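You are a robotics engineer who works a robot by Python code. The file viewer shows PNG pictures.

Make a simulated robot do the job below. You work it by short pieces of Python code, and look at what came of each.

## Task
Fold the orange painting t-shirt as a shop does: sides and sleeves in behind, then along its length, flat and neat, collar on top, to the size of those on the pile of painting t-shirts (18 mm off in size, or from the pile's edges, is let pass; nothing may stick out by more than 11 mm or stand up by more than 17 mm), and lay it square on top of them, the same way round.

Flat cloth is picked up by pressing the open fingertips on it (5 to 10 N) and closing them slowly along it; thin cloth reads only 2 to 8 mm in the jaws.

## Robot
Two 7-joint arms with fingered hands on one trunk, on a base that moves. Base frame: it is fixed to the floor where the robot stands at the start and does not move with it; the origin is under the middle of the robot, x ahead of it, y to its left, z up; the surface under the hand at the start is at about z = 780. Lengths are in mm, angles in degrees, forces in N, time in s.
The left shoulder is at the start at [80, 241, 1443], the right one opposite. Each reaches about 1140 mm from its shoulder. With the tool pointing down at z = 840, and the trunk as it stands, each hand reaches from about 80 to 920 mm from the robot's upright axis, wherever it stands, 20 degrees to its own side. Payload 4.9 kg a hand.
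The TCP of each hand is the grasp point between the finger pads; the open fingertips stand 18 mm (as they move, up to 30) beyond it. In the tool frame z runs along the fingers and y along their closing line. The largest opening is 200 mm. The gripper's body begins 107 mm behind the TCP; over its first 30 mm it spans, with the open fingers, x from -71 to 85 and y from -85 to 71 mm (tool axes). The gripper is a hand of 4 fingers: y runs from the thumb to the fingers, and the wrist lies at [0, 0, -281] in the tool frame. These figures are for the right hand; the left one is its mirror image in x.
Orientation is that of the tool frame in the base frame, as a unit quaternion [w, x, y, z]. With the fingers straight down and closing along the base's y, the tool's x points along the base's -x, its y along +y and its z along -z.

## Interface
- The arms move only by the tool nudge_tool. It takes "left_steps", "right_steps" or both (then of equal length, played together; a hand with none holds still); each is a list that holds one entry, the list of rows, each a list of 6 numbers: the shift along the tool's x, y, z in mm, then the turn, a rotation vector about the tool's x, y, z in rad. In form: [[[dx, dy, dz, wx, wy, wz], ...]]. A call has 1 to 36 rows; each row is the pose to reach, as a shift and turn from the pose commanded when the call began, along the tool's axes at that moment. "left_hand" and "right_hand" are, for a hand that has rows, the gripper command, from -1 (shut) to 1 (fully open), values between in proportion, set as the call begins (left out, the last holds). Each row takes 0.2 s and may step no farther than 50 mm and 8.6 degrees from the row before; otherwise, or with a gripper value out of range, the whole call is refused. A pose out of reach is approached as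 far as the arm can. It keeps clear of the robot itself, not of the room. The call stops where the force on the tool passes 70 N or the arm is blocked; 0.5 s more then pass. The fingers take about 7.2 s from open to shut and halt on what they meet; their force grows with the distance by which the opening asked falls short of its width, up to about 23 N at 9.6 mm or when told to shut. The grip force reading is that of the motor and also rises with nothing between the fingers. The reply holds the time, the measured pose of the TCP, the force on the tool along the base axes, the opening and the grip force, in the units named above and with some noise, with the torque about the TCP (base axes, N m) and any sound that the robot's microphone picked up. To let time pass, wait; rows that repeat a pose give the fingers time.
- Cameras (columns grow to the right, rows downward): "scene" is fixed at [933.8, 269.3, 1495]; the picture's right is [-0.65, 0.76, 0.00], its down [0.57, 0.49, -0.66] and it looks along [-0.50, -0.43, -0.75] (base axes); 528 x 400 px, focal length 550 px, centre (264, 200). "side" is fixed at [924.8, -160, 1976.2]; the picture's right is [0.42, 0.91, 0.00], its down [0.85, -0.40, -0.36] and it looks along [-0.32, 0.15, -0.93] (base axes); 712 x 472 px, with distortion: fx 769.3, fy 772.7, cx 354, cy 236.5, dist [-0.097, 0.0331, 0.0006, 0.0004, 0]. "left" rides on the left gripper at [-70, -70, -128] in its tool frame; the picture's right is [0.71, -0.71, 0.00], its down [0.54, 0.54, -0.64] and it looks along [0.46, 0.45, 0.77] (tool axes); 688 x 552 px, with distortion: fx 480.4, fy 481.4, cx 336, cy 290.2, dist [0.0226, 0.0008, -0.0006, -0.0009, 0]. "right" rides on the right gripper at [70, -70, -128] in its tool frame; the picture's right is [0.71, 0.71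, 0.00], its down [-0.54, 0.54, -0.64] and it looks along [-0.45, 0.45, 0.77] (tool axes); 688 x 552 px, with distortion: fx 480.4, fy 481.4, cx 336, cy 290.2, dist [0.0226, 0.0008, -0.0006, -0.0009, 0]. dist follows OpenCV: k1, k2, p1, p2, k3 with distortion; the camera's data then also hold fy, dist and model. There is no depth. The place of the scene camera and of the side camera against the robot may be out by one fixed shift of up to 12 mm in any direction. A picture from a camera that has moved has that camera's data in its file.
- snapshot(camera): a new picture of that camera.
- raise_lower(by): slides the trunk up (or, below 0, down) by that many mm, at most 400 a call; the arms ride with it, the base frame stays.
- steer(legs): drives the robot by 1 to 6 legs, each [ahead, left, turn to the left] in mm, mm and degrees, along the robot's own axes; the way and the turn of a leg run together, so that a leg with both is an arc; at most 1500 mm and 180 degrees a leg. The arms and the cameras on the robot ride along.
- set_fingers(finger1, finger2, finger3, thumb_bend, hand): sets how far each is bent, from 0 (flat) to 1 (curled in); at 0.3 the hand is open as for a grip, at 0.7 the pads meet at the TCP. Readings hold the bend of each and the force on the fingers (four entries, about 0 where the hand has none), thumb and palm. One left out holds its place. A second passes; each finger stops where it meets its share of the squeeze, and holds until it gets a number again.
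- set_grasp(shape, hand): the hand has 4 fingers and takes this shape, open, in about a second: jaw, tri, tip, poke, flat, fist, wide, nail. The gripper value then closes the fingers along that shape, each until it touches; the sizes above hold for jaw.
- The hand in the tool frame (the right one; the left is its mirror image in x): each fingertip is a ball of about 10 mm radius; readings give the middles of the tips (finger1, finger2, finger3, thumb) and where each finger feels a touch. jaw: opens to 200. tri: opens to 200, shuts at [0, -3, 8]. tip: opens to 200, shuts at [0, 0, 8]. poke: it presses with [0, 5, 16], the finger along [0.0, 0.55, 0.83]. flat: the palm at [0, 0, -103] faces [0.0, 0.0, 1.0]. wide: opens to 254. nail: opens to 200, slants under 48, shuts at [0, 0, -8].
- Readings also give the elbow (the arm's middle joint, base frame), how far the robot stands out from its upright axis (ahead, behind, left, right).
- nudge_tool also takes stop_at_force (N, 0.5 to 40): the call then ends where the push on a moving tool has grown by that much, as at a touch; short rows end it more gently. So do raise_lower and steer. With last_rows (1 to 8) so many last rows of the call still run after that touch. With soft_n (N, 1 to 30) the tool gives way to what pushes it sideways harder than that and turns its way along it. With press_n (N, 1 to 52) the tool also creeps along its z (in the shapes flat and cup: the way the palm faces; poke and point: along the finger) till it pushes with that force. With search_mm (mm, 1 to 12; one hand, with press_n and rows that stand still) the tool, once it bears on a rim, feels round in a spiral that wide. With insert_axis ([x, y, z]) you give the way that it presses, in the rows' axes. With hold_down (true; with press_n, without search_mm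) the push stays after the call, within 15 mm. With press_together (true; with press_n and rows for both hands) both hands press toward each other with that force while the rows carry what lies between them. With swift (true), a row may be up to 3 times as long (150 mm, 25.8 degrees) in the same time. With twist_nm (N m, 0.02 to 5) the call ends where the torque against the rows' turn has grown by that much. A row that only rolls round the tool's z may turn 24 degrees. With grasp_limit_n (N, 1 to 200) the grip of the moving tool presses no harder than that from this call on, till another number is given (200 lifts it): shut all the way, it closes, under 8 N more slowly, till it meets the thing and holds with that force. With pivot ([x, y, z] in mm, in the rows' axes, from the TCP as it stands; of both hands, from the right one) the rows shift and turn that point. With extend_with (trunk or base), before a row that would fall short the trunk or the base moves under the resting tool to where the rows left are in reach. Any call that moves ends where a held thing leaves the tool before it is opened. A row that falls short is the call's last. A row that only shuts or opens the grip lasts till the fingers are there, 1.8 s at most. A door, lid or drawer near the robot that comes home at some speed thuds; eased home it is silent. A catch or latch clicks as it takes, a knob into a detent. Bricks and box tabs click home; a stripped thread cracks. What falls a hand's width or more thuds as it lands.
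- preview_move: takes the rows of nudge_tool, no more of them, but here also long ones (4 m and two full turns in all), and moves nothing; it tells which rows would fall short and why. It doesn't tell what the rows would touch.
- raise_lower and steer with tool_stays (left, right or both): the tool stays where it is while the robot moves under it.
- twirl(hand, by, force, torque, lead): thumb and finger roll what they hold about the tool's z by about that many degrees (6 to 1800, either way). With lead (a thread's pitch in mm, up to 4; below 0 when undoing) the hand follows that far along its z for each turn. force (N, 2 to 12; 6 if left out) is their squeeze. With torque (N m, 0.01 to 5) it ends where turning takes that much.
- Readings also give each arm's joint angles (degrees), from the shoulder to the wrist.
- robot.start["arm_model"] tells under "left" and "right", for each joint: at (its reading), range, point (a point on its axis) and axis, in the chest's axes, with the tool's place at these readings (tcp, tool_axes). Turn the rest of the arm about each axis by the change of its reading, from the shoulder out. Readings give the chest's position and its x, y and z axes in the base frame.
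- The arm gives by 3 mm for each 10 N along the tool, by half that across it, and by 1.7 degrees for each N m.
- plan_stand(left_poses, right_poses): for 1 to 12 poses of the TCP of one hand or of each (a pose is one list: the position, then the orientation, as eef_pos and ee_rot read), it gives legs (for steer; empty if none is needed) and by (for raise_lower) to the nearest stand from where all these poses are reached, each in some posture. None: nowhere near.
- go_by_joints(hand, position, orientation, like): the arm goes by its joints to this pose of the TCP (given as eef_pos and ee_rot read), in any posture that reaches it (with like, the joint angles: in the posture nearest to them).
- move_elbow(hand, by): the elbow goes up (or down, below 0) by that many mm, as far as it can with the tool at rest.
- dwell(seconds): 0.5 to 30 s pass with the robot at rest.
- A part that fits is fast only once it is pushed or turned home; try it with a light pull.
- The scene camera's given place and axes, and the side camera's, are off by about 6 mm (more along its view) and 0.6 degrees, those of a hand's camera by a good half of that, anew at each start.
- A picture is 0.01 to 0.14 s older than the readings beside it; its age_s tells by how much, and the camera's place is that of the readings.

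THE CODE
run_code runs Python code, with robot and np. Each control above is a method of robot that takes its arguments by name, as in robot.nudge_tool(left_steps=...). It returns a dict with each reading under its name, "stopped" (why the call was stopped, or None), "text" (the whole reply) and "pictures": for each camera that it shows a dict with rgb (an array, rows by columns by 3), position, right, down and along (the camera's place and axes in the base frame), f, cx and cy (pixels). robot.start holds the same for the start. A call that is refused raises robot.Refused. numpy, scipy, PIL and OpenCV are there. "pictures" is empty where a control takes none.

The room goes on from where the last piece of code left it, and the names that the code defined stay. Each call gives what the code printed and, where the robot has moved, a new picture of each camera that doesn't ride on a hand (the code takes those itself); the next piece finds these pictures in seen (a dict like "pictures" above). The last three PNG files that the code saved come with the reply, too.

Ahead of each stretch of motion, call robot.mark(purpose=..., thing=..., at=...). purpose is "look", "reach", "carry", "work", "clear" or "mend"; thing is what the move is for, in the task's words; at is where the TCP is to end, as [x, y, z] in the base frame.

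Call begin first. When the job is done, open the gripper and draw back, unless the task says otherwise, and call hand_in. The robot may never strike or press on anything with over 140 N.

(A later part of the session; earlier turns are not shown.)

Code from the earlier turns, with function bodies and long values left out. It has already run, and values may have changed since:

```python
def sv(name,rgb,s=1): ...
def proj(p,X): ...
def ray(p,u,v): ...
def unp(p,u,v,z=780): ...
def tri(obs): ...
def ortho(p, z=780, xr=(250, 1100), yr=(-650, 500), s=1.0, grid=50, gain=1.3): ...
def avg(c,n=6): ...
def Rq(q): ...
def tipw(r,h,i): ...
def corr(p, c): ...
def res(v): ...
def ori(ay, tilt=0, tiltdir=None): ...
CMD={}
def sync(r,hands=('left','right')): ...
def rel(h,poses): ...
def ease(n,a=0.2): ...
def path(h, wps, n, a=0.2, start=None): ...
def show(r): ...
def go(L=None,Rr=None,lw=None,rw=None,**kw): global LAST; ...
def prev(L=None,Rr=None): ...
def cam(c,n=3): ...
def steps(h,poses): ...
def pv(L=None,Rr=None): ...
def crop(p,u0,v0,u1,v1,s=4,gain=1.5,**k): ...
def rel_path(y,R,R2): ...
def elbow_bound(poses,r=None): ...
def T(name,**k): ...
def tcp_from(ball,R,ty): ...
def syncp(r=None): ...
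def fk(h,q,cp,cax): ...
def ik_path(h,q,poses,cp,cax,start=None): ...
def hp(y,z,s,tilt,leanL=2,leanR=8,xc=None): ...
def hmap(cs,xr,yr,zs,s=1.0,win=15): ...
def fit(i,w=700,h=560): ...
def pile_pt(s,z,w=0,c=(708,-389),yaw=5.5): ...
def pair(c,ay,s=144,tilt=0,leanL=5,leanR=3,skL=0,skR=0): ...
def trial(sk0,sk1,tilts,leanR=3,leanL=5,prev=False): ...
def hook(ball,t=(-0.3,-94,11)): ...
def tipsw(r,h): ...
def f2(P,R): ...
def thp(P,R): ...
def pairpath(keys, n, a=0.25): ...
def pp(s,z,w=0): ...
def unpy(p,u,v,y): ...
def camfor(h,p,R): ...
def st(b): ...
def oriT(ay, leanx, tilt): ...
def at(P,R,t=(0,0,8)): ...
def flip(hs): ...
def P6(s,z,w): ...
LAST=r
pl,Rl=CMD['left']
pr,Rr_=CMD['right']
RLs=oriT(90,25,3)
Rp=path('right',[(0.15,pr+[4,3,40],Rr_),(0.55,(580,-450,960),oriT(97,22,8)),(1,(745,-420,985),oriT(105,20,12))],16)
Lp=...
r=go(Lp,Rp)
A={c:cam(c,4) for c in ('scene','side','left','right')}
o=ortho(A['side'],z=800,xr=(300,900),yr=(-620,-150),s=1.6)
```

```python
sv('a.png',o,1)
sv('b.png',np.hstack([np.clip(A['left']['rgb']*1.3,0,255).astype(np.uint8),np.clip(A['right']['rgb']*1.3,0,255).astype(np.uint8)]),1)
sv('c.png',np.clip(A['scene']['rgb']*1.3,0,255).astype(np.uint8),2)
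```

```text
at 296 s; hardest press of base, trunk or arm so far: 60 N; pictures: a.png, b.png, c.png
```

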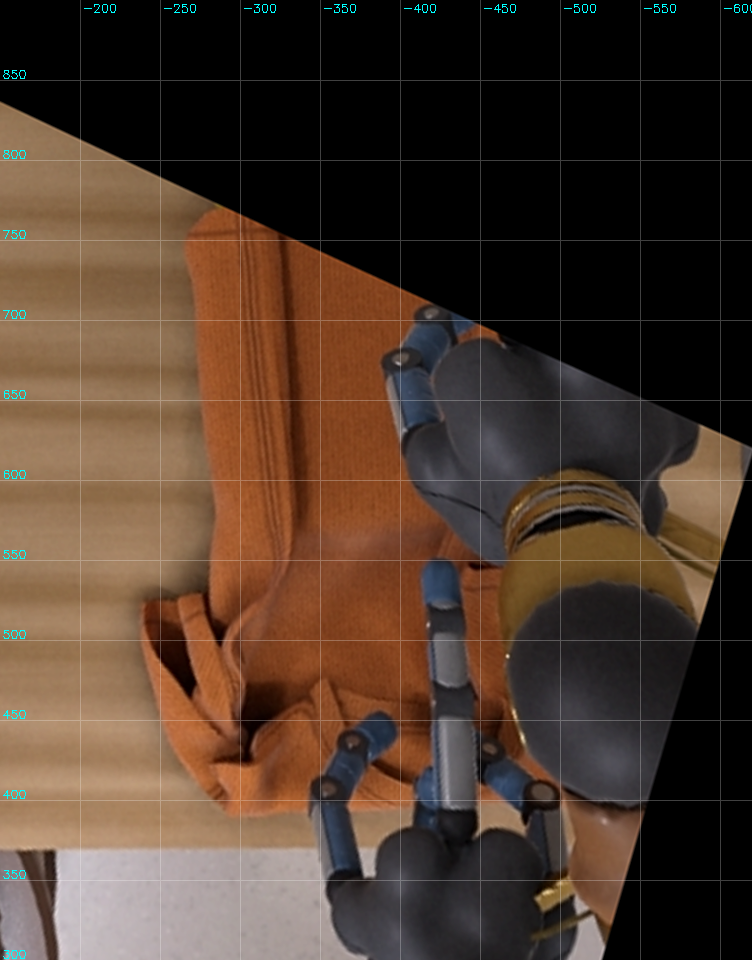

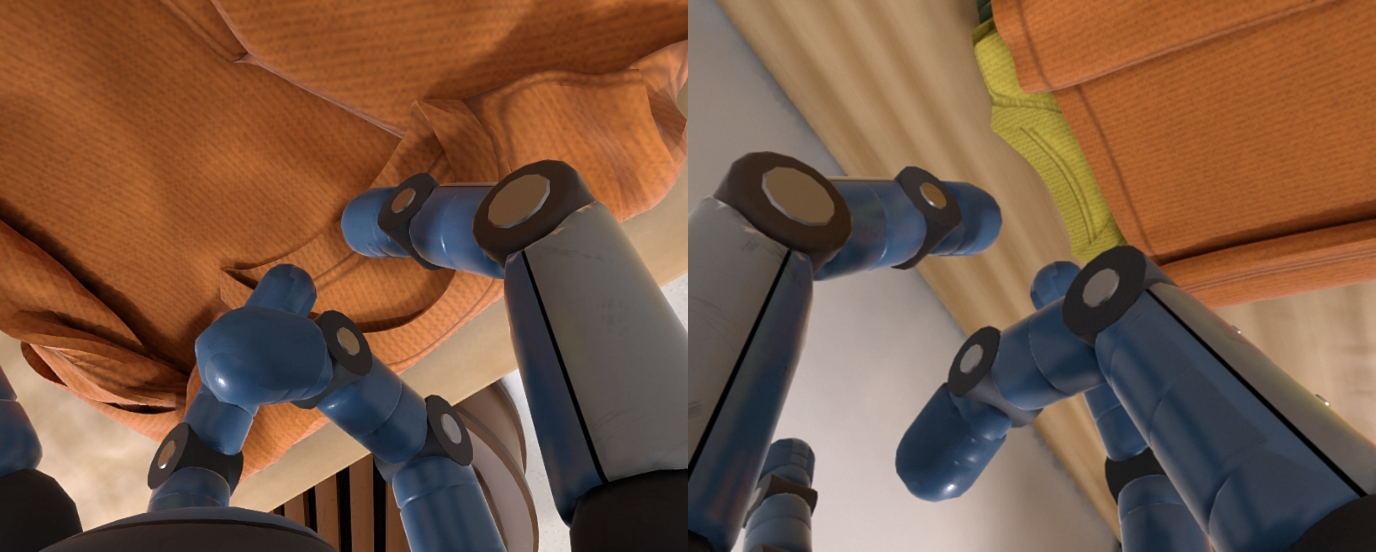

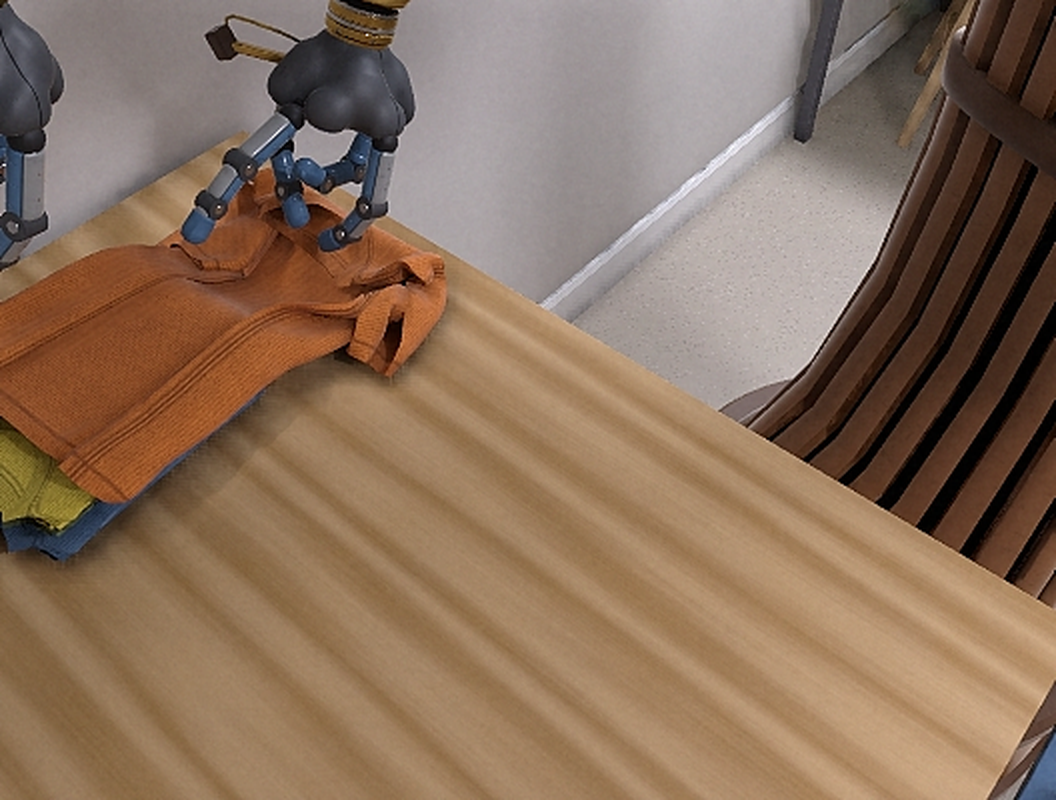

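```python
robot.mark(purpose='mend',thing='collar of the orange t-shirt',at=[390,-405,802])
RLs=oriT(90,25,-4)
p,R=at([449,-405,797.5],RLs,(0,2.5,6.3))
print(p)
r=go(path('left',[(1,p,R)],5)+[(p,R)])
print(tipsw(r,'left'))
p2,_=at([410,-405,796],RLs,(0,2.5,6.3))
r=go(path('left',[(1,p2,R)],7))
print(tipsw(r,'left'))
for c in ['side','scene','left']: A[c]=cam(c)
sv('a.png',ortho(A['side'],z=795,xr=(300,650),yr=(-580,-200),s=2),1)
sv('b.png',np.clip(A['left']['rgb']*1.3,0,255).astype(np.uint8),1.3)
```

```text
[ 446.33750495 -407.89220139  803.02143924]
t 297.9 stopped None chest [5.6, 93.7, 1443.6]
left [446.7, -408.2, 803.6] z [ 0.42  0.07 -0.9 ] ay 90.1 F [-2.2, -0.6, 0.1] w 126.0 gf 0.0 ff [0.0, 0.0, 0.1, 0.1, 0.0, 0.1] tips [-0.4, 23.2, 8.1] [0.7, -18.2, 4.5] q [-37.4, 71.3, -119.2, 41.7, -106.8, 68.1, 22.7] el [352.0, -72.0, 1281.0]
right [745.4, -420.4, 984.8] z [ 0.38 -0.1  -0.92] ay 104.6 F [-0.4, -1.0, -1.2] w 55.6 gf 0.1 ff [0.1, 0.0, 0.1, 0.1, 0.0, 0.0] tips [-0.4, 22.4, 7.9] [1.2, -18.6, 6.5] q [39.8, 62.5, -81.2, 80.6, 48.3, -73.9, -87.5] el [230.0, -478.0, 1243.0]
[[ 569.  -413.4  871.5]
 [ 450.4 -384.5  798.1]
 [ 447.2 -412.7  865.7]
 [ 448.  -426.   797.9]]
t 299.6 stopped None chest [5.5, 93.7, 1443.7]
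left [407.2, -408.2, 802.0] z [ 0.42  0.07 -0.9 ] ay 90.2 F [0.9, -0.3, -1.3] w 126.0 gf 0.1 ff [0.0, 0.0, 0.0, 0.0, 0.0, 0.0] tips [-0.4, 23.2, 8.1] [0.7, -18.2, 4.5] q [-39.0, 71.5, -119.3, 44.7, -107.3, 69.5, 27.0] el [342.0, -77.0, 1283.0]
right [745.4, -420.3, 984.8] z [ 0.38 -0.1  -0.92] ay 104.6 F [-0.2, -1.0, -1.3] w 55.6 gf 0.1 ff [0.0, 0.1, 0.1, 0.0, 0.0, 0.0] tips [-0.4, 22.4, 7.9] [1.2, -18.6, 6.5] q [39.8, 62.5, -81.2, 80.6, 48.3, -73.9, -87.5] el [230.0, -478.0, 1243.0]
[[ 529.5 -413.1  869.9]
 [ 410.9 -384.5  796.5]
 [ 407.7 -412.7  864.1]
 [ 408.5 -426.   796.3]]
at 300 s; hardest press of base, trunk or arm so far: 60 N; pictures: scene, side, a.png, b.png
```

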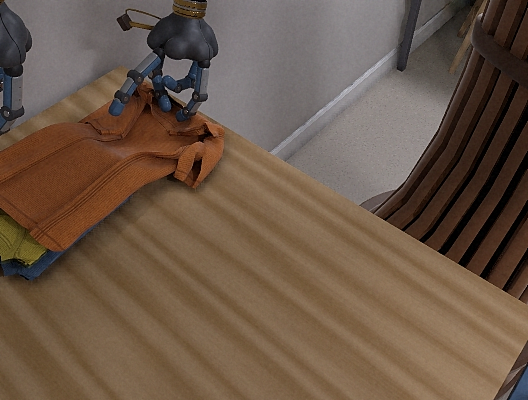

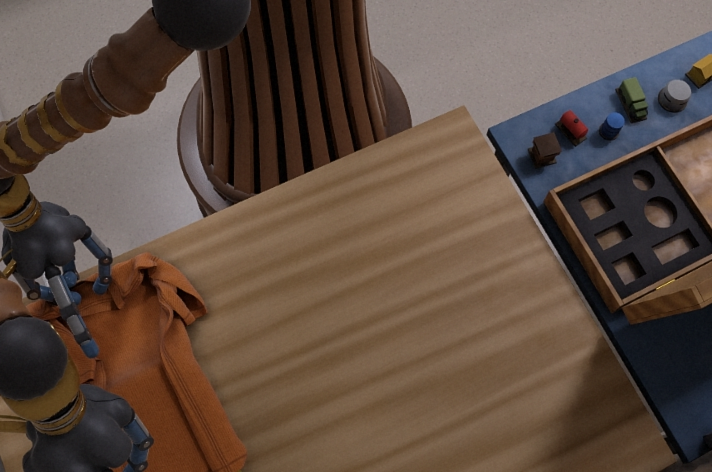

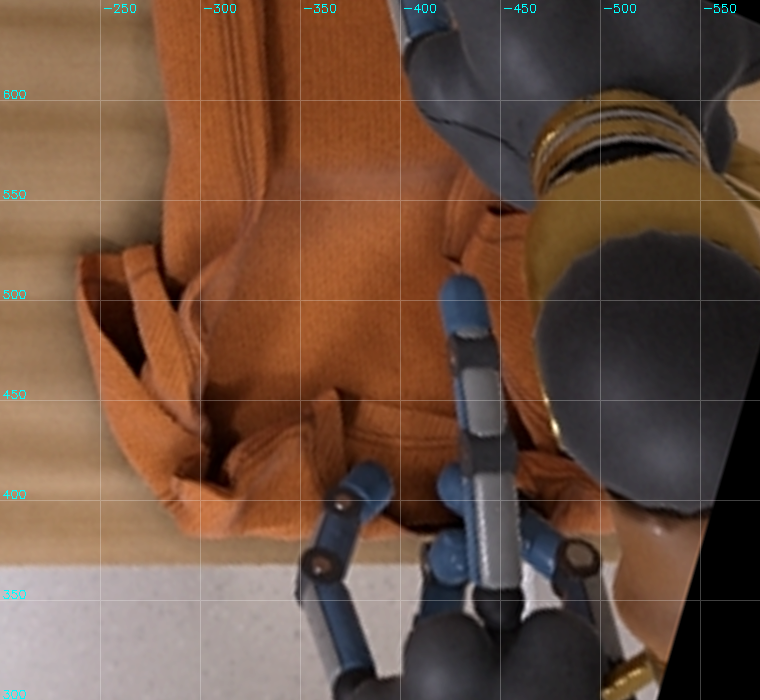

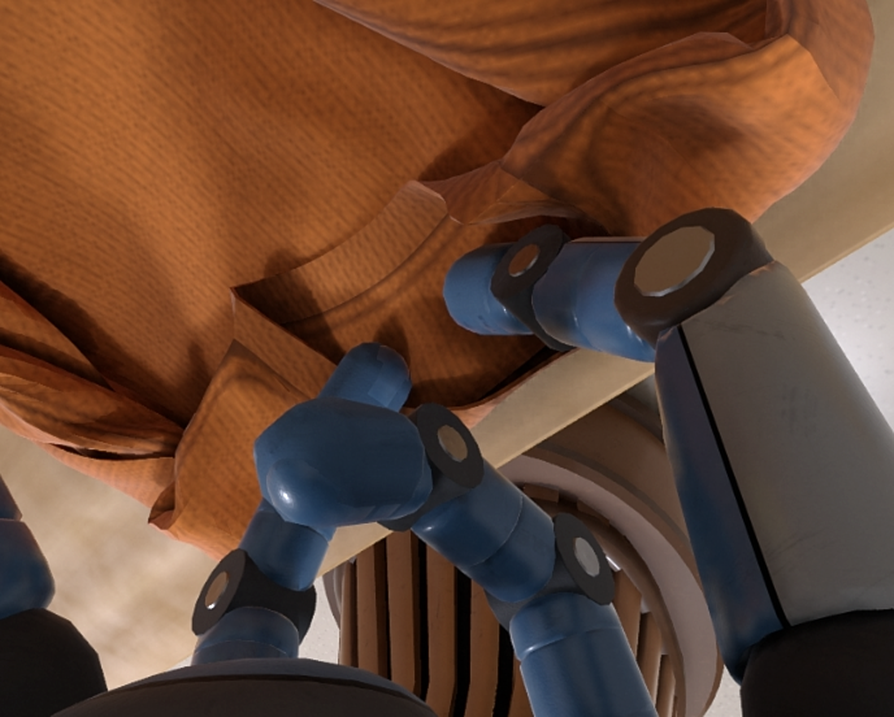

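```python
t=(0,2.5,6.3)
w=[(0.25,*at([412,-403,810],RLs,t)),(0.6,*at([437,-402,809],RLs,t)),(1,*at([439,-402,793],RLs,t))]
L=path('left',w,9); r=go(L+[L[-1]]*2)
print(tipsw(r,'left'))
r=go(path('left',[(1,*at([395,-402,793],RLs,t))],8))
print(tipsw(r,'left'))
for c in ['side','scene','left']: A[c]=cam(c)
sv('a.png',ortho(A['side'],z=795,xr=(300,650),yr=(-580,-200),s=2),1)
sv('b.png',np.clip(A['left']['rgb']*1.3,0,255).astype(np.uint8),1.3)
```

```text
t 300.6 stopped stopped in row 4 (left hand): the held thing left the tool; the commanded pose is now the measured one chest [5.7, 93.7, 1443.7]
left [418.6, -405.8, 815.8] z [ 0.42  0.07 -0.9 ] ay 90.2 F [-2.1, 0.8, 0.4] w 126.0 gf 0.0 ff [0.1, 0.1, 0.0, 0.1, 0.0, 0.0] tips [-0.4, 23.2, 8.1] [0.7, -18.2, 4.5] q [-36.9, 73.0, -119.5, 47.6, -107.3, 70.2, 27.2] el [358.0, -74.0, 1294.0]
right [745.5, -420.4, 984.8] z [ 0.38 -0.1  -0.92] ay 104.6 F [-0.3, -1.0, -1.2] w 55.6 gf 0.0 ff [0.0, 0.1, 0.0, 0.0, 0.0, 0.0] tips [-0.4, 22.4, 7.9] [1.2, -18.6, 6.5] q [39.8, 62.5, -81.2, 80.6, 48.3, -73.9, -87.5] el [230.0, -478.0, 1243.0]
[[ 540.9 -410.7  883.7]
 [ 422.3 -382.1  810.3]
 [ 419.1 -410.3  877.9]
 [ 419.9 -423.6  810.1]]
t 302.7 stopped None chest [5.5, 94.0, 1443.7]
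left [393.2, -404.6, 799.8] z [ 0.42  0.06 -0.9 ] ay 90.3 F [2.4, 0.4, 3.4] w 126.0 gf 0.2 ff [0.1, 0.1, 0.0, 0.0, 0.0, 0.0] tips [0.1, 22.4, 8.1] [0.4, -16.8, 5.1] q [-39.2, 71.6, -119.6, 46.5, -107.8, 70.0, 29.1] el [341.0, -78.0, 1283.0]
right [745.5, -420.2, 984.8] z [ 0.38 -0.1  -0.92] ay 104.6 F [-0.3, -1.0, -1.2] w 55.6 gf 0.1 ff [0.0, 0.0, 0.0, 0.0, 0.1, 0.0] tips [-0.4, 22.4, 7.9] [1.2, -18.6, 6.5] q [39.8, 62.5, -81.2, 80.6, 48.3, -73.9, -87.5] el [230.0, -478.0, 1243.0]
[[ 515.4 -409.2  867.9]
 [ 396.4 -381.7  794. ]
 [ 393.6 -409.   861.9]
 [ 395.1 -421.   793.9]]
at 303 s; hardest press of base, trunk or arm so far: 60 N; pictures: scene, side, a.png, b.png
```

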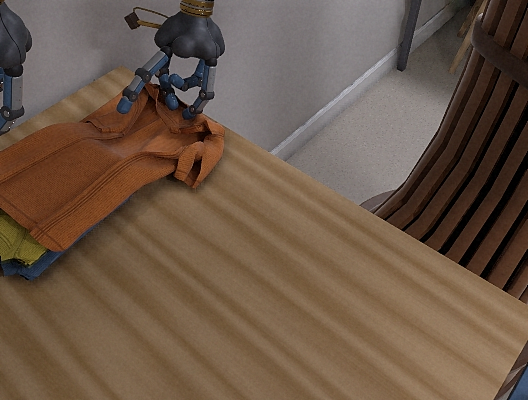

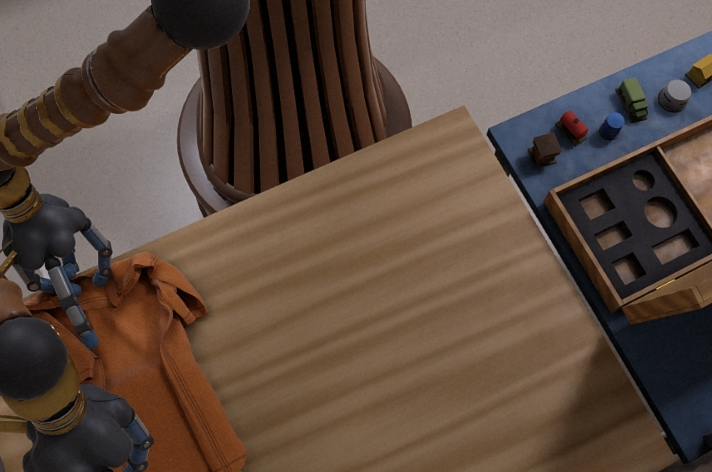

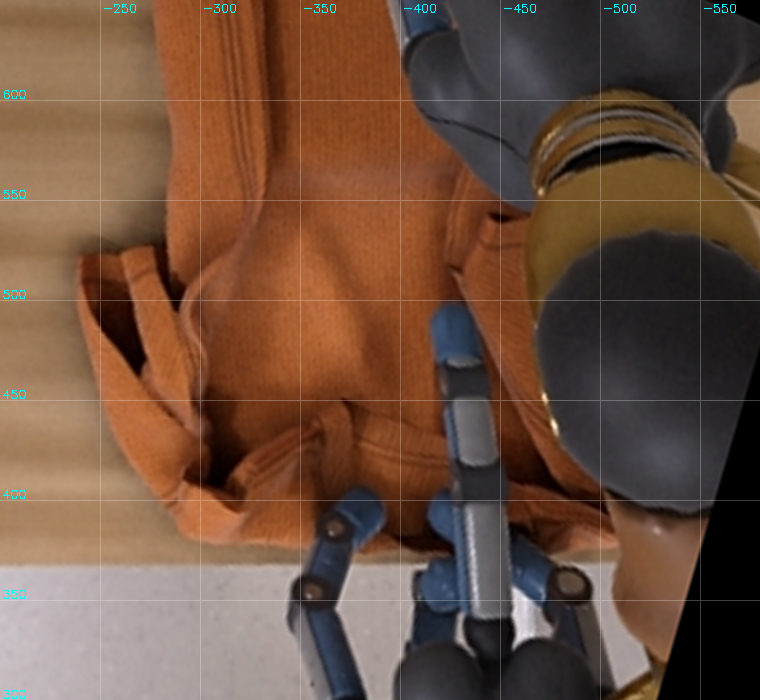

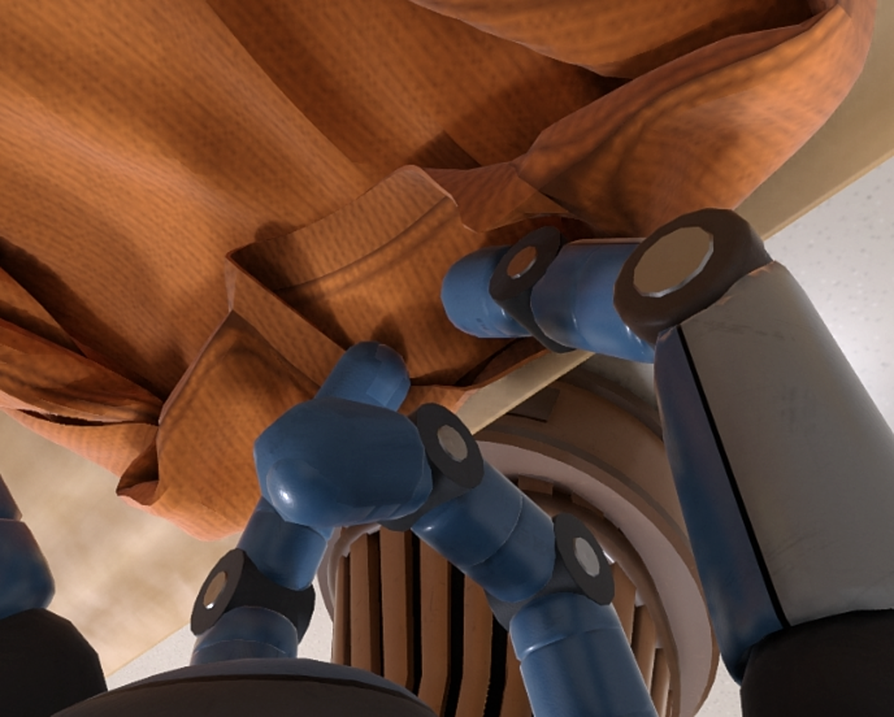

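```python
def gog(L=None,Rr=None,**kw):
    # like go, but carries on where a call ends because cloth left the fingertips
    import re
    while True:
        r=go(L,Rr,**kw)
        s=r['stopped']
        if s and 'held thing left' in s:
            k=int(re.search(r'row (\d+)',s).group(1)); sync(r)
            n=len(L if L is not None else Rr)
            k=min(max(k-1,0),n-1)
            if L is not None: L=L[k:]
            if Rr is not None: Rr=Rr[k:]
            continue
        return r
w=[(0.25,*at([399,-402,812],RLs,t)),(0.65,*at([431,-402,811],RLs,t)),(1,*at([434,-402,793.5],RLs,t))]
L=path('left',w,9); r=gog(L+[L[-1]])
print(tipsw(r,'left'))
r=gog(path('left',[(1,*at([372,-402,793.5],RLs,t))],10))
print(tipsw(r,'left'))
for c in ['side','scene','left']: A[c]=cam(c)
sv('a.png',ortho(A['side'],z=795,xr=(300,650),yr=(-580,-200),s=2),1)
sv('b.png',np.clip(A['left']['rgb']*1.3,0,255).astype(np.uint8),1.3)
```

```text
t 304.1 stopped stopped in row 4 (left hand): the held thing left the tool; the commanded pose is now the measured one chest [5.8, 93.7, 1443.6]
left [409.3, -404.6, 817.7] z [ 0.42  0.07 -0.91] ay 90.1 F [0.6, -0.3, -0.2] w 126.0 gf 0.1 ff [0.0, 0.0, 0.0, 0.1, 0.0, 0.0] tips [0.1, 22.4, 8.1] [-0.1, -19.1, 5.6] q [-37.0, 73.4, -119.6, 49.0, -107.5, 70.7, 28.5] el [358.0, -74.9, 1296.0]
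right [745.6, -420.4, 984.7] z [ 0.38 -0.1  -0.92] ay 104.6 F [-0.2, -1.0, -1.2] w 55.6 gf 0.1 ff [0.0, 0.0, 0.0, 0.1, 0.0, 0.0] tips [-0.4, 22.4, 7.9] [1.2, -18.6, 6.5] q [39.8, 62.5, -81.2, 80.6, 48.3, -73.9, -87.5] el [230.0, -478.0, 1243.0]
t 305.9 stopped None chest [5.4, 94.1, 1443.7]
left [431.4, -405.1, 799.9] z [ 0.42  0.07 -0.9 ] ay 90.2 F [0.0, 0.3, 2.8] w 126.0 gf 0.2 ff [0.0, 0.1, 0.0, 0.0, 0.1, 0.1] tips [0.1, 22.4, 8.1] [-0.7, -18.1, 5.6] q [-37.7, 71.3, -119.5, 43.4, -107.3, 68.5, 24.9] el [351.0, -72.0, 1281.0]
right [745.4, -420.1, 985.0] z [ 0.38 -0.1  -0.92] ay 104.6 F [-0.3, -1.1, -1.1] w 55.6 gf 0.0 ff [0.0, 0.1, 0.0, 0.0, 0.1, 0.0] tips [-0.4, 22.4, 7.9] [1.2, -18.6, 6.5] q [39.8, 62.5, -81.2, 80.6, 48.3, -73.9, -87.5] el [230.0, -478.0, 1243.0]
[[ 553.7 -410.   867.8]
 [ 434.6 -382.2  794.1]
 [ 431.9 -409.6  862. ]
 [ 434.5 -422.8  793.8]]
t 308.3 stopped None chest [5.3, 94.0, 1443.7]
left [369.7, -405.1, 799.7] z [ 0.42  0.07 -0.9 ] ay 90.2 F [1.9, 0.5, 2.6] w 125.6 gf 0.1 ff [0.0, 0.1, 0.0, 0.0, 0.1, 0.0] tips [0.1, 22.4, 8.1] [-0.7, -18.1, 5.6] q [-40.5, 71.5, -119.4, 47.4, -107.8, 70.9, 31.0] el [332.0, -82.0, 1283.0]
right [745.4, -420.2, 984.9] z [ 0.38 -0.1  -0.92] ay 104.6 F [-0.3, -1.0, -1.2] w 55.6 gf 0.1 ff [0.0, 0.1, 0.0, 0.1, 0.1, 0.0] tips [-0.4, 22.4, 7.9] [1.2, -18.6, 6.5] q [39.8, 62.5, -81.1, 80.6, 48.4, -73.9, -87.5] el [230.0, -478.0, 1243.0]
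[[ 491.9 -410.   867.8]
 [ 373.  -382.2  793.9]
 [ 370.1 -409.6  861.8]
 [ 372.8 -422.8  793.7]]
at 309 s; hardest press of base, trunk or arm so far: 60 N; pictures: scene, side, a.png, b.png
```

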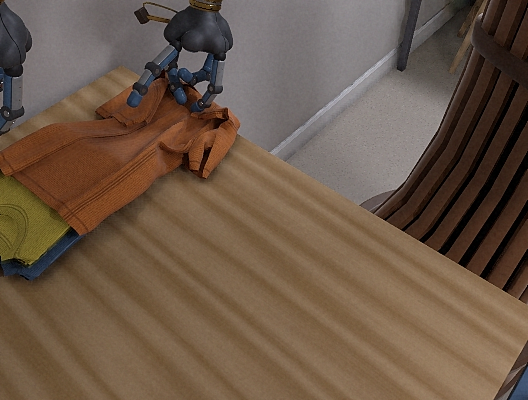

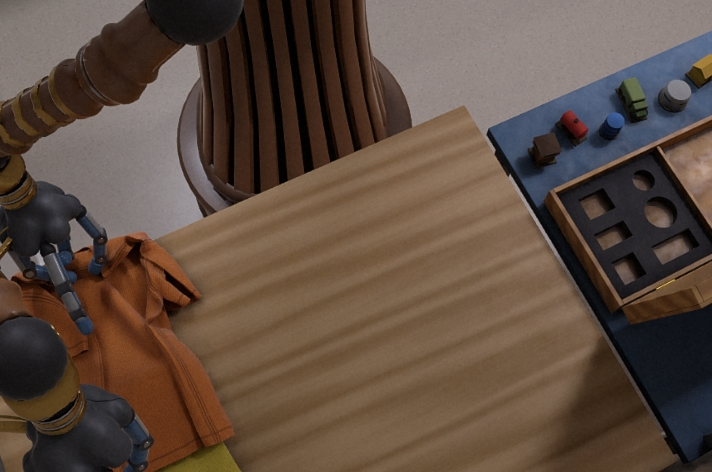

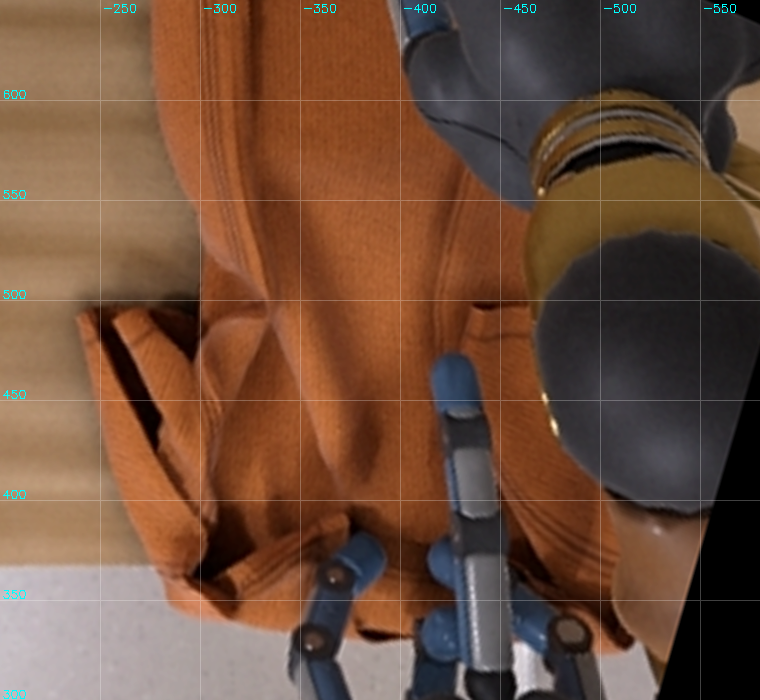

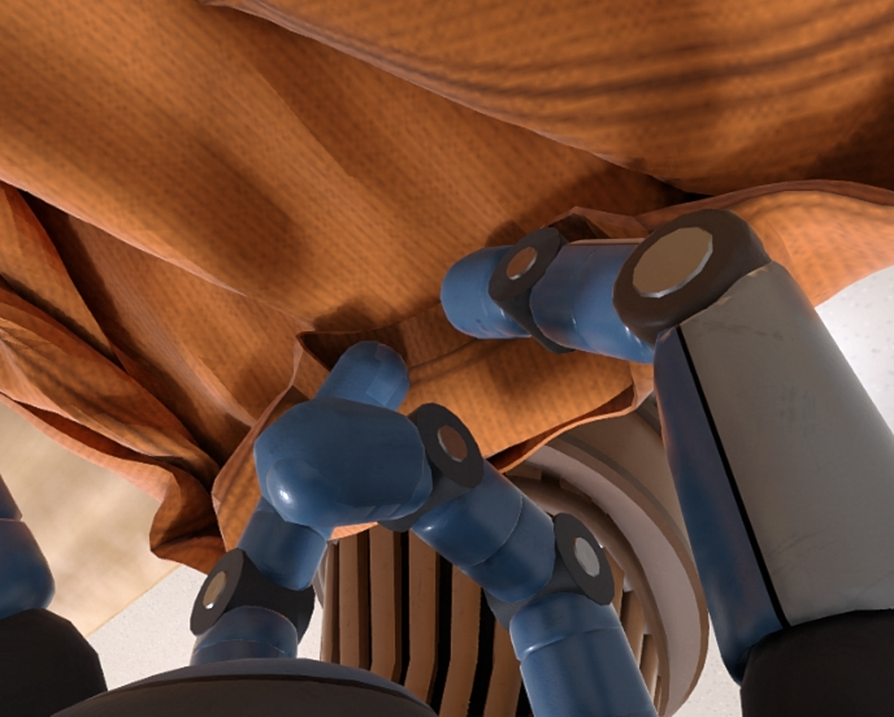

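```python
A['right']=cam('right')
sv('a.png',ortho(A['right'],z=848,xr=(560,900),yr=(-560,-220),s=2.2),1)
sv('b.png',ortho(A['scene'],z=848,xr=(500,900),yr=(-560,-220),s=2.2),1)
sv('c.png',ortho(A['side'],z=848,xr=(500,900),yr=(-560,-220),s=2.2),1)
RH=oriT(96.5,20,0)
tR=(0,2,7)
ps=path('right',[(1,*at([690,-388,856],RH,tR))],8)+[at([800,-380,856],RH,tR)]
for o_ in ik_path('right',LAST['right_joint angles'],ps,LAST['chest position'],LAST['chest axes']): print(o_)
```

```text
(array([ 39.,  62., -81.,  79.,  49., -73., -88.]), array([ 230., -478., 1236.]), 0)
(array([ 40.,  60., -81.,  79.,  49., -72., -87.]), array([ 223., -476., 1226.]), 0)
(array([ 41.,  59., -82.,  79.,  48., -72., -86.]), array([ 216., -473., 1214.]), 0)
(array([ 42.,  57., -82.,  79.,  48., -71., -85.]), array([ 208., -470., 1203.]), 0)
(array([ 42.,  55., -82.,  79.,  48., -70., -85.]), array([ 201., -466., 1193.]), 0)
(array([ 43.,  54., -83.,  79.,  49., -69., -84.]), array([ 194., -462., 1182.]), 0)
(array([ 44.,  52., -83.,  78.,  49., -69., -84.]), array([ 187., -458., 1172.]), 0)
(array([ 44.,  51., -83.,  78.,  49., -68., -84.]), array([ 183., -456., 1167.]), 0)
(array([ 24.,  58., -75.,  51.,  57., -61., -91.]), array([ 297., -397., 1216.]), 0)
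at 309 s; hardest press of base, trunk or arm so far: 60 N; pictures: a.png, b.png, c.png
```

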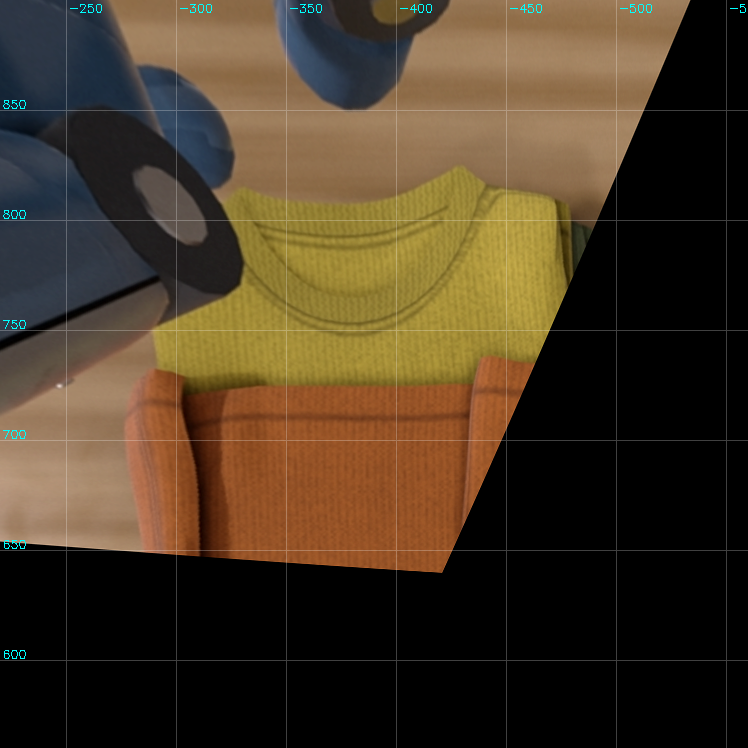

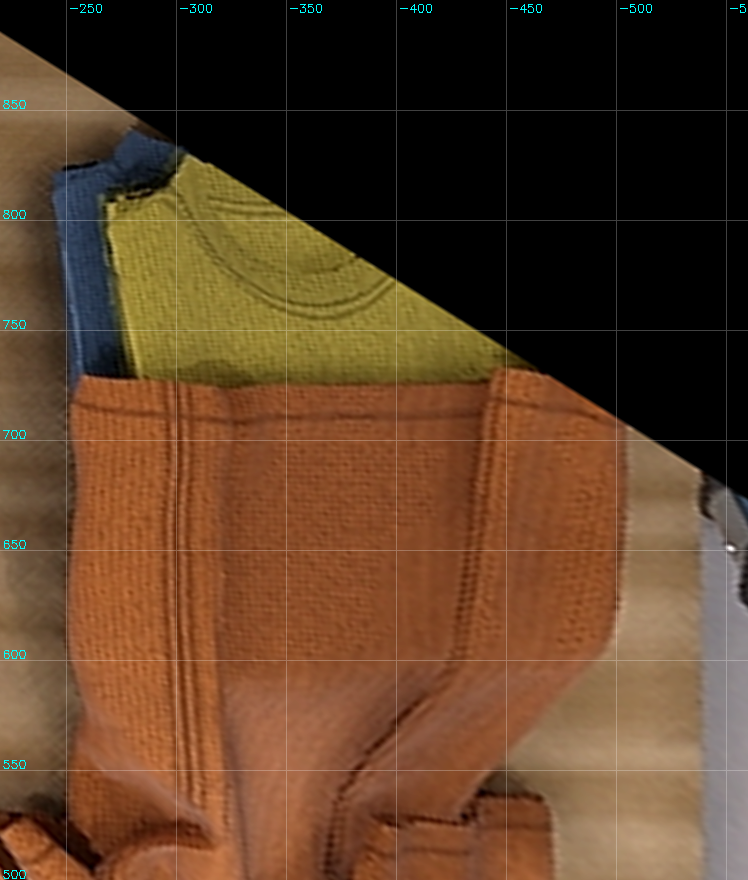

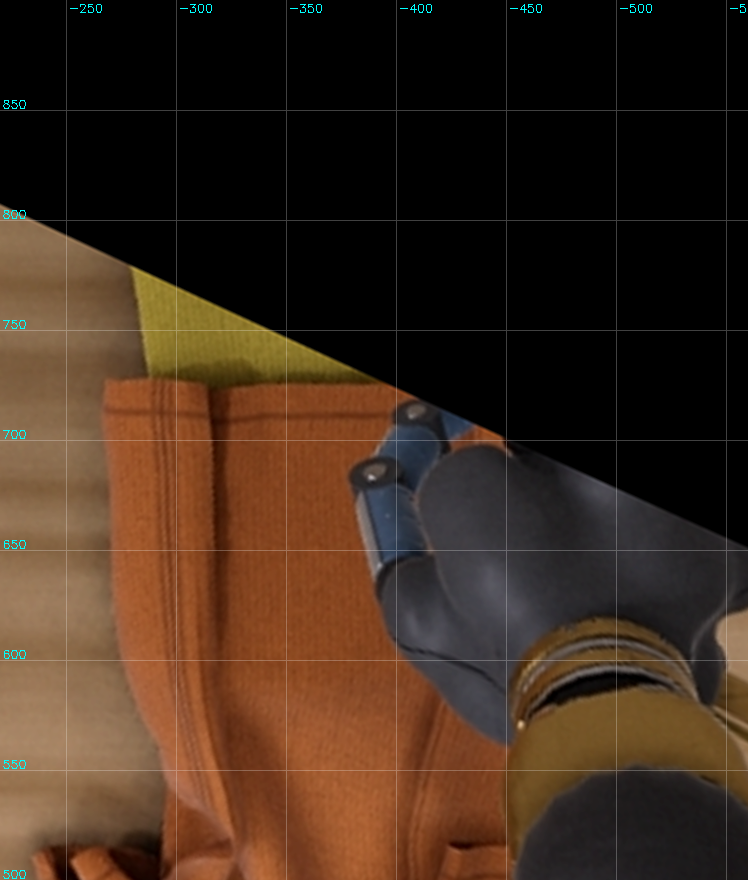

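```python
robot.mark(purpose='mend',thing='hem of the orange t-shirt',at=[698,-382,862])
ps=path('right',[(0.7,*at([702,-382,880],RH,tR)),(1,*at([700,-381,856],RH,tR))],10)
r=gog(None,ps+[ps[-1]]*2)
print(tipsw(r,'right'))
```

```text
t 311.1 stopped None chest [5.0, 94.2, 1443.9]
left [369.6, -405.1, 799.7] z [ 0.42  0.07 -0.9 ] ay 90.2 F [2.3, 0.2, 2.6] w 125.6 gf 0.1 ff [0.0, 0.1, 0.1, 0.0, 0.0, 0.0] tips [0.1, 22.4, 8.1] [-0.7, -18.1, 5.6] q [-40.5, 71.5, -119.3, 47.2, -107.8, 70.8, 30.9] el [332.0, -82.0, 1283.0]
right [697.4, -383.6, 862.6] z [ 0.34  0.04 -0.94] ay 96.7 F [-1.0, -2.0, 1.6] w 55.6 gf 0.1 ff [0.0, 0.1, 0.1, 0.0, 0.0, 0.0] tips [-0.4, 22.4, 7.9] [1.2, -18.6, 6.5] q [43.3, 51.5, -82.7, 78.0, 48.4, -68.0, -83.3] el [189.0, -451.0, 1170.0]
[[ 700.8 -383.   925. ]
 [ 697.8 -361.   855.3]
 [ 824.  -368.   919.7]
 [ 700.7 -401.9  856.1]]
at 311 s; hardest press of base, trunk or arm so far: 60 N; pictures: scene, side
```

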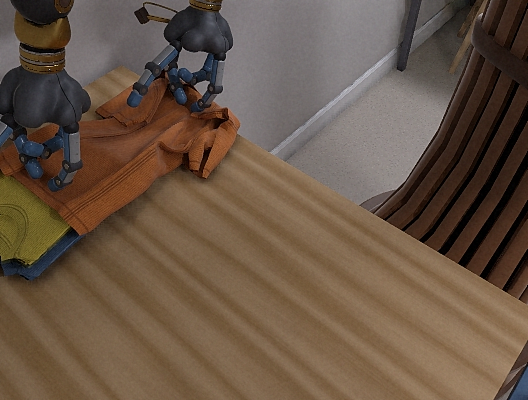

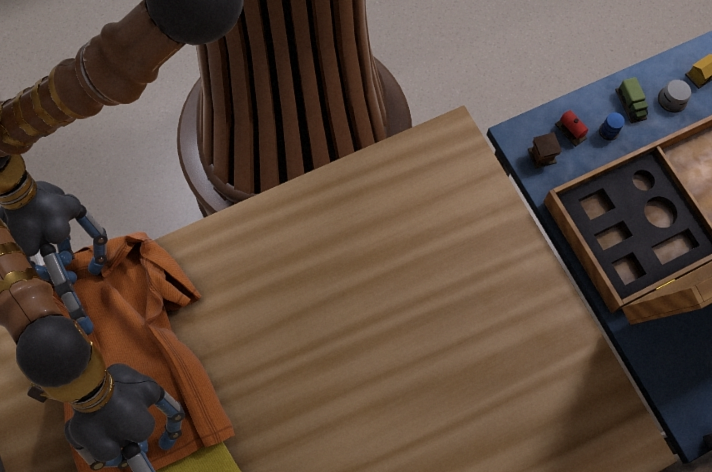

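```python
robot.mark(purpose='mend',thing='collar of the orange t-shirt',at=[322,-405,790])
w=[(0.2,*at([366,-402,794.8],RLs,t)),(0.6,*at([343,-402,792],RLs,t)),(1,*at([322,-402,780],RLs,t))]
L=path('left',w,10); r=gog(L+[L[-1]])
print(tipsw(r,'left'))
for c in ['side','scene','left']: A[c]=cam(c)
sv('a.png',ortho(A['side'],z=785,xr=(250,600),yr=(-580,-200),s=2),1)
sv('b.png',np.clip(A['left']['rgb']*1.3,0,255).astype(np.uint8),1.3)
```

```text
t 311.8 stopped stopped in row 2 (right hand): the held thing left the tool; the commanded pose is now the measured one chest [5.0, 94.0, 1443.9]
left [366.0, -404.9, 800.0] z [ 0.42  0.07 -0.9 ] ay 90.2 F [2.4, -0.8, 1.0] w 125.6 gf 0.1 ff [0.0, 0.0, 0.0, 0.1, 0.0, 0.0] tips [0.1, 22.4, 8.1] [-0.7, -18.1, 5.6] q [-40.6, 71.6, -119.4, 47.7, -107.8, 71.0, 31.3] el [332.0, -83.0, 1283.0]
right [697.4, -383.8, 862.8] z [ 0.34  0.04 -0.94] ay 96.7 F [-0.9, -2.0, 1.7] w 55.6 gf 0.1 ff [0.0, 0.0, 0.0, 0.0, 0.0, 0.1] tips [-0.4, 22.4, 7.9] [1.2, -18.6, 6.5] q [43.3, 51.5, -82.7, 78.0, 48.4, -68.0, -83.2] el [189.0, -451.0, 1170.0]
t 313.6 stopped stopped in row 7 (left hand): the held thing left the tool; the commanded pose is now the measured one chest [4.7, 93.8, 1443.9]
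left [329.7, -405.1, 793.2] z [ 0.42  0.07 -0.9 ] ay 90.2 F [0.7, -0.2, 1.4] w 126.0 gf 0.2 ff [0.0, 0.1, 0.0, 0.0, 0.1, 0.1] tips [0.1, 22.4, 8.1] [-0.4, -19.0, 5.4] q [-43.4, 70.8, -119.0, 47.4, -107.7, 71.7, 33.7] el [312.0, -89.0, 1278.0]
right [697.3, -383.8, 862.8] z [ 0.34  0.04 -0.94] ay 96.7 F [-1.0, -1.9, 1.7] w 55.6 gf 0.0 ff [0.0, 0.1, 0.0, 0.1, 0.0, 0.0] tips [-0.4, 22.4, 7.9] [1.2, -18.6, 6.5] q [43.2, 51.5, -82.7, 78.0, 48.4, -68.0, -83.2] el [189.0, -451.0, 1170.0]
t 314.6 stopped None chest [4.6, 93.8, 1443.9]
left [319.4, -404.2, 784.9] z [ 0.42  0.07 -0.9 ] ay 90.2 F [0.3, -0.2, 0.6] w 126.0 gf 0.0 ff [0.0, 0.0, 0.0, 0.0, 0.0, 0.0] tips [0.1, 22.4, 8.1] [-0.4, -19.0, 5.4] q [-44.6, 69.9, -118.9, 46.2, -107.7, 71.5, 34.0] el [303.0, -90.0, 1272.0]
right [697.4, -383.8, 862.7] z [ 0.34  0.04 -0.94] ay 96.7 F [-1.0, -2.0, 1.7] w 55.6 gf 0.0 ff [0.0, 0.0, 0.0, 0.1, 0.0, 0.0] tips [-0.4, 22.4, 7.9] [1.2, -18.6, 6.5] q [43.2, 51.5, -82.7, 77.9, 48.4, -68.0, -83.2] el [190.0, -451.0, 1170.0]
[[ 441.7 -409.1  852.8]
 [ 322.6 -381.3  779.1]
 [ 319.9 -408.7  847. ]
 [ 322.1 -422.8  778.8]]
at 315 s; hardest press of base, trunk or arm so far: 60 N; pictures: scene, side, a.png, b.png
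```

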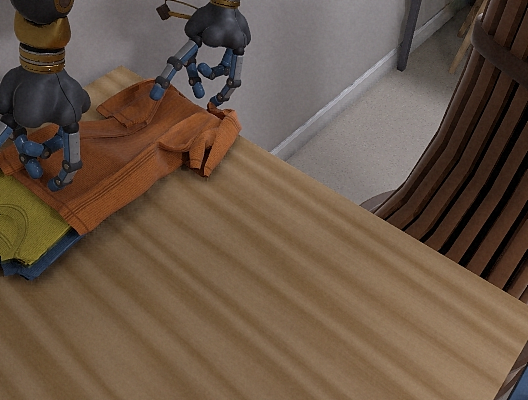

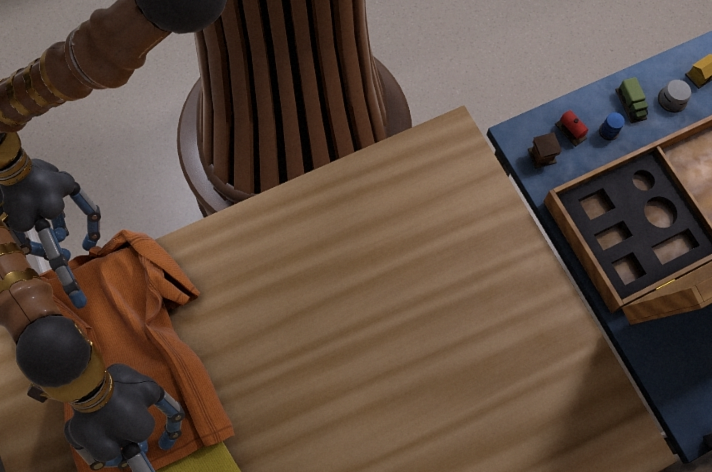

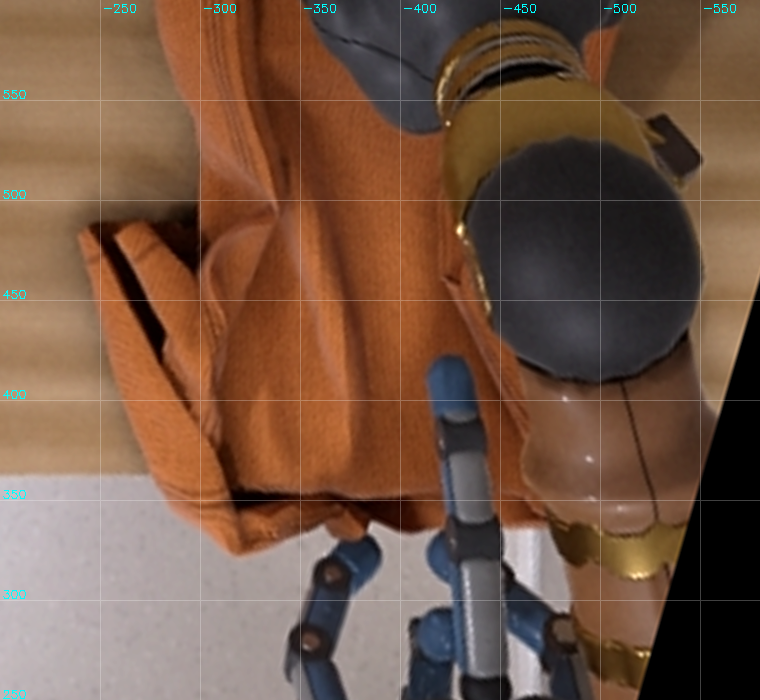

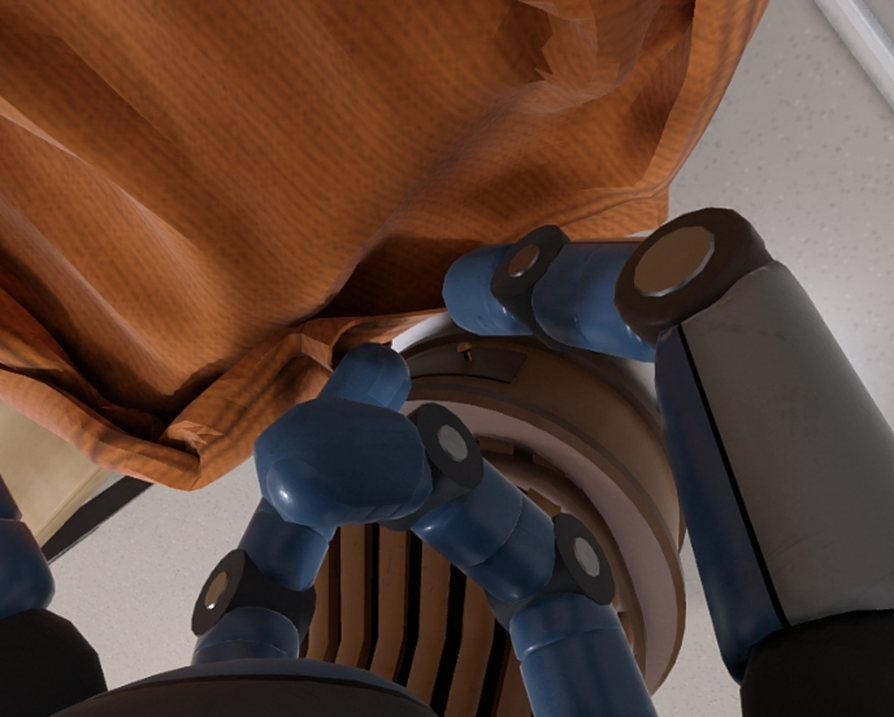

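```python
robot.mark(purpose='mend',thing='hem of the orange t-shirt',at=[790,-382,862])
RH2=oriT(100,20,0)
ps=path('right',[(1,*at([748,-380.5,855.5],oriT(98,20,0),tR))],9)
r=gog(None,ps)
print(tipsw(r,'right'))
for c in ['side','scene','left','right']: A[c]=cam(c)
sv('a.png',ortho(A['scene'],z=848,xr=(500,900),yr=(-560,-220),s=2),1)
sv('b.png',np.hstack([np.clip(A['left']['rgb']*1.3,0,255).astype(np.uint8),np.clip(A['right']['rgb']*1.3,0,255).astype(np.uint8)]),1)
```

```text
t 317.6 stopped None chest [5.2, 93.9, 1443.9]
left [319.6, -404.5, 785.2] z [ 0.42  0.07 -0.9 ] ay 90.2 F [0.2, -0.3, 0.8] w 126.0 gf 0.0 ff [0.0, 0.0, 0.1, 0.1, 0.1, 0.1] tips [0.1, 22.4, 8.1] [-0.4, -19.0, 5.4] q [-44.6, 70.0, -118.9, 46.3, -107.8, 71.5, 34.0] el [303.0, -90.0, 1272.0]
right [745.5, -382.5, 862.6] z [ 0.34  0.05 -0.94] ay 97.8 F [-2.2, 0.0, 0.3] w 55.6 gf 0.1 ff [0.0, 0.0, 0.0, 0.0, 0.0, 0.0] tips [-0.4, 22.4, 7.9] [1.2, -18.6, 6.5] q [35.1, 54.3, -79.0, 67.3, 51.8, -65.1, -87.2] el [237.0, -432.0, 1189.0]
[[ 748.9 -381.8  925. ]
 [ 745.5 -359.9  855.3]
 [ 871.7 -364.6  919.8]
 [ 749.1 -400.8  856.1]]
at 320 s; hardest press of base, trunk or arm so far: 60 N; pictures: scene, side, a.png, b.png
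```

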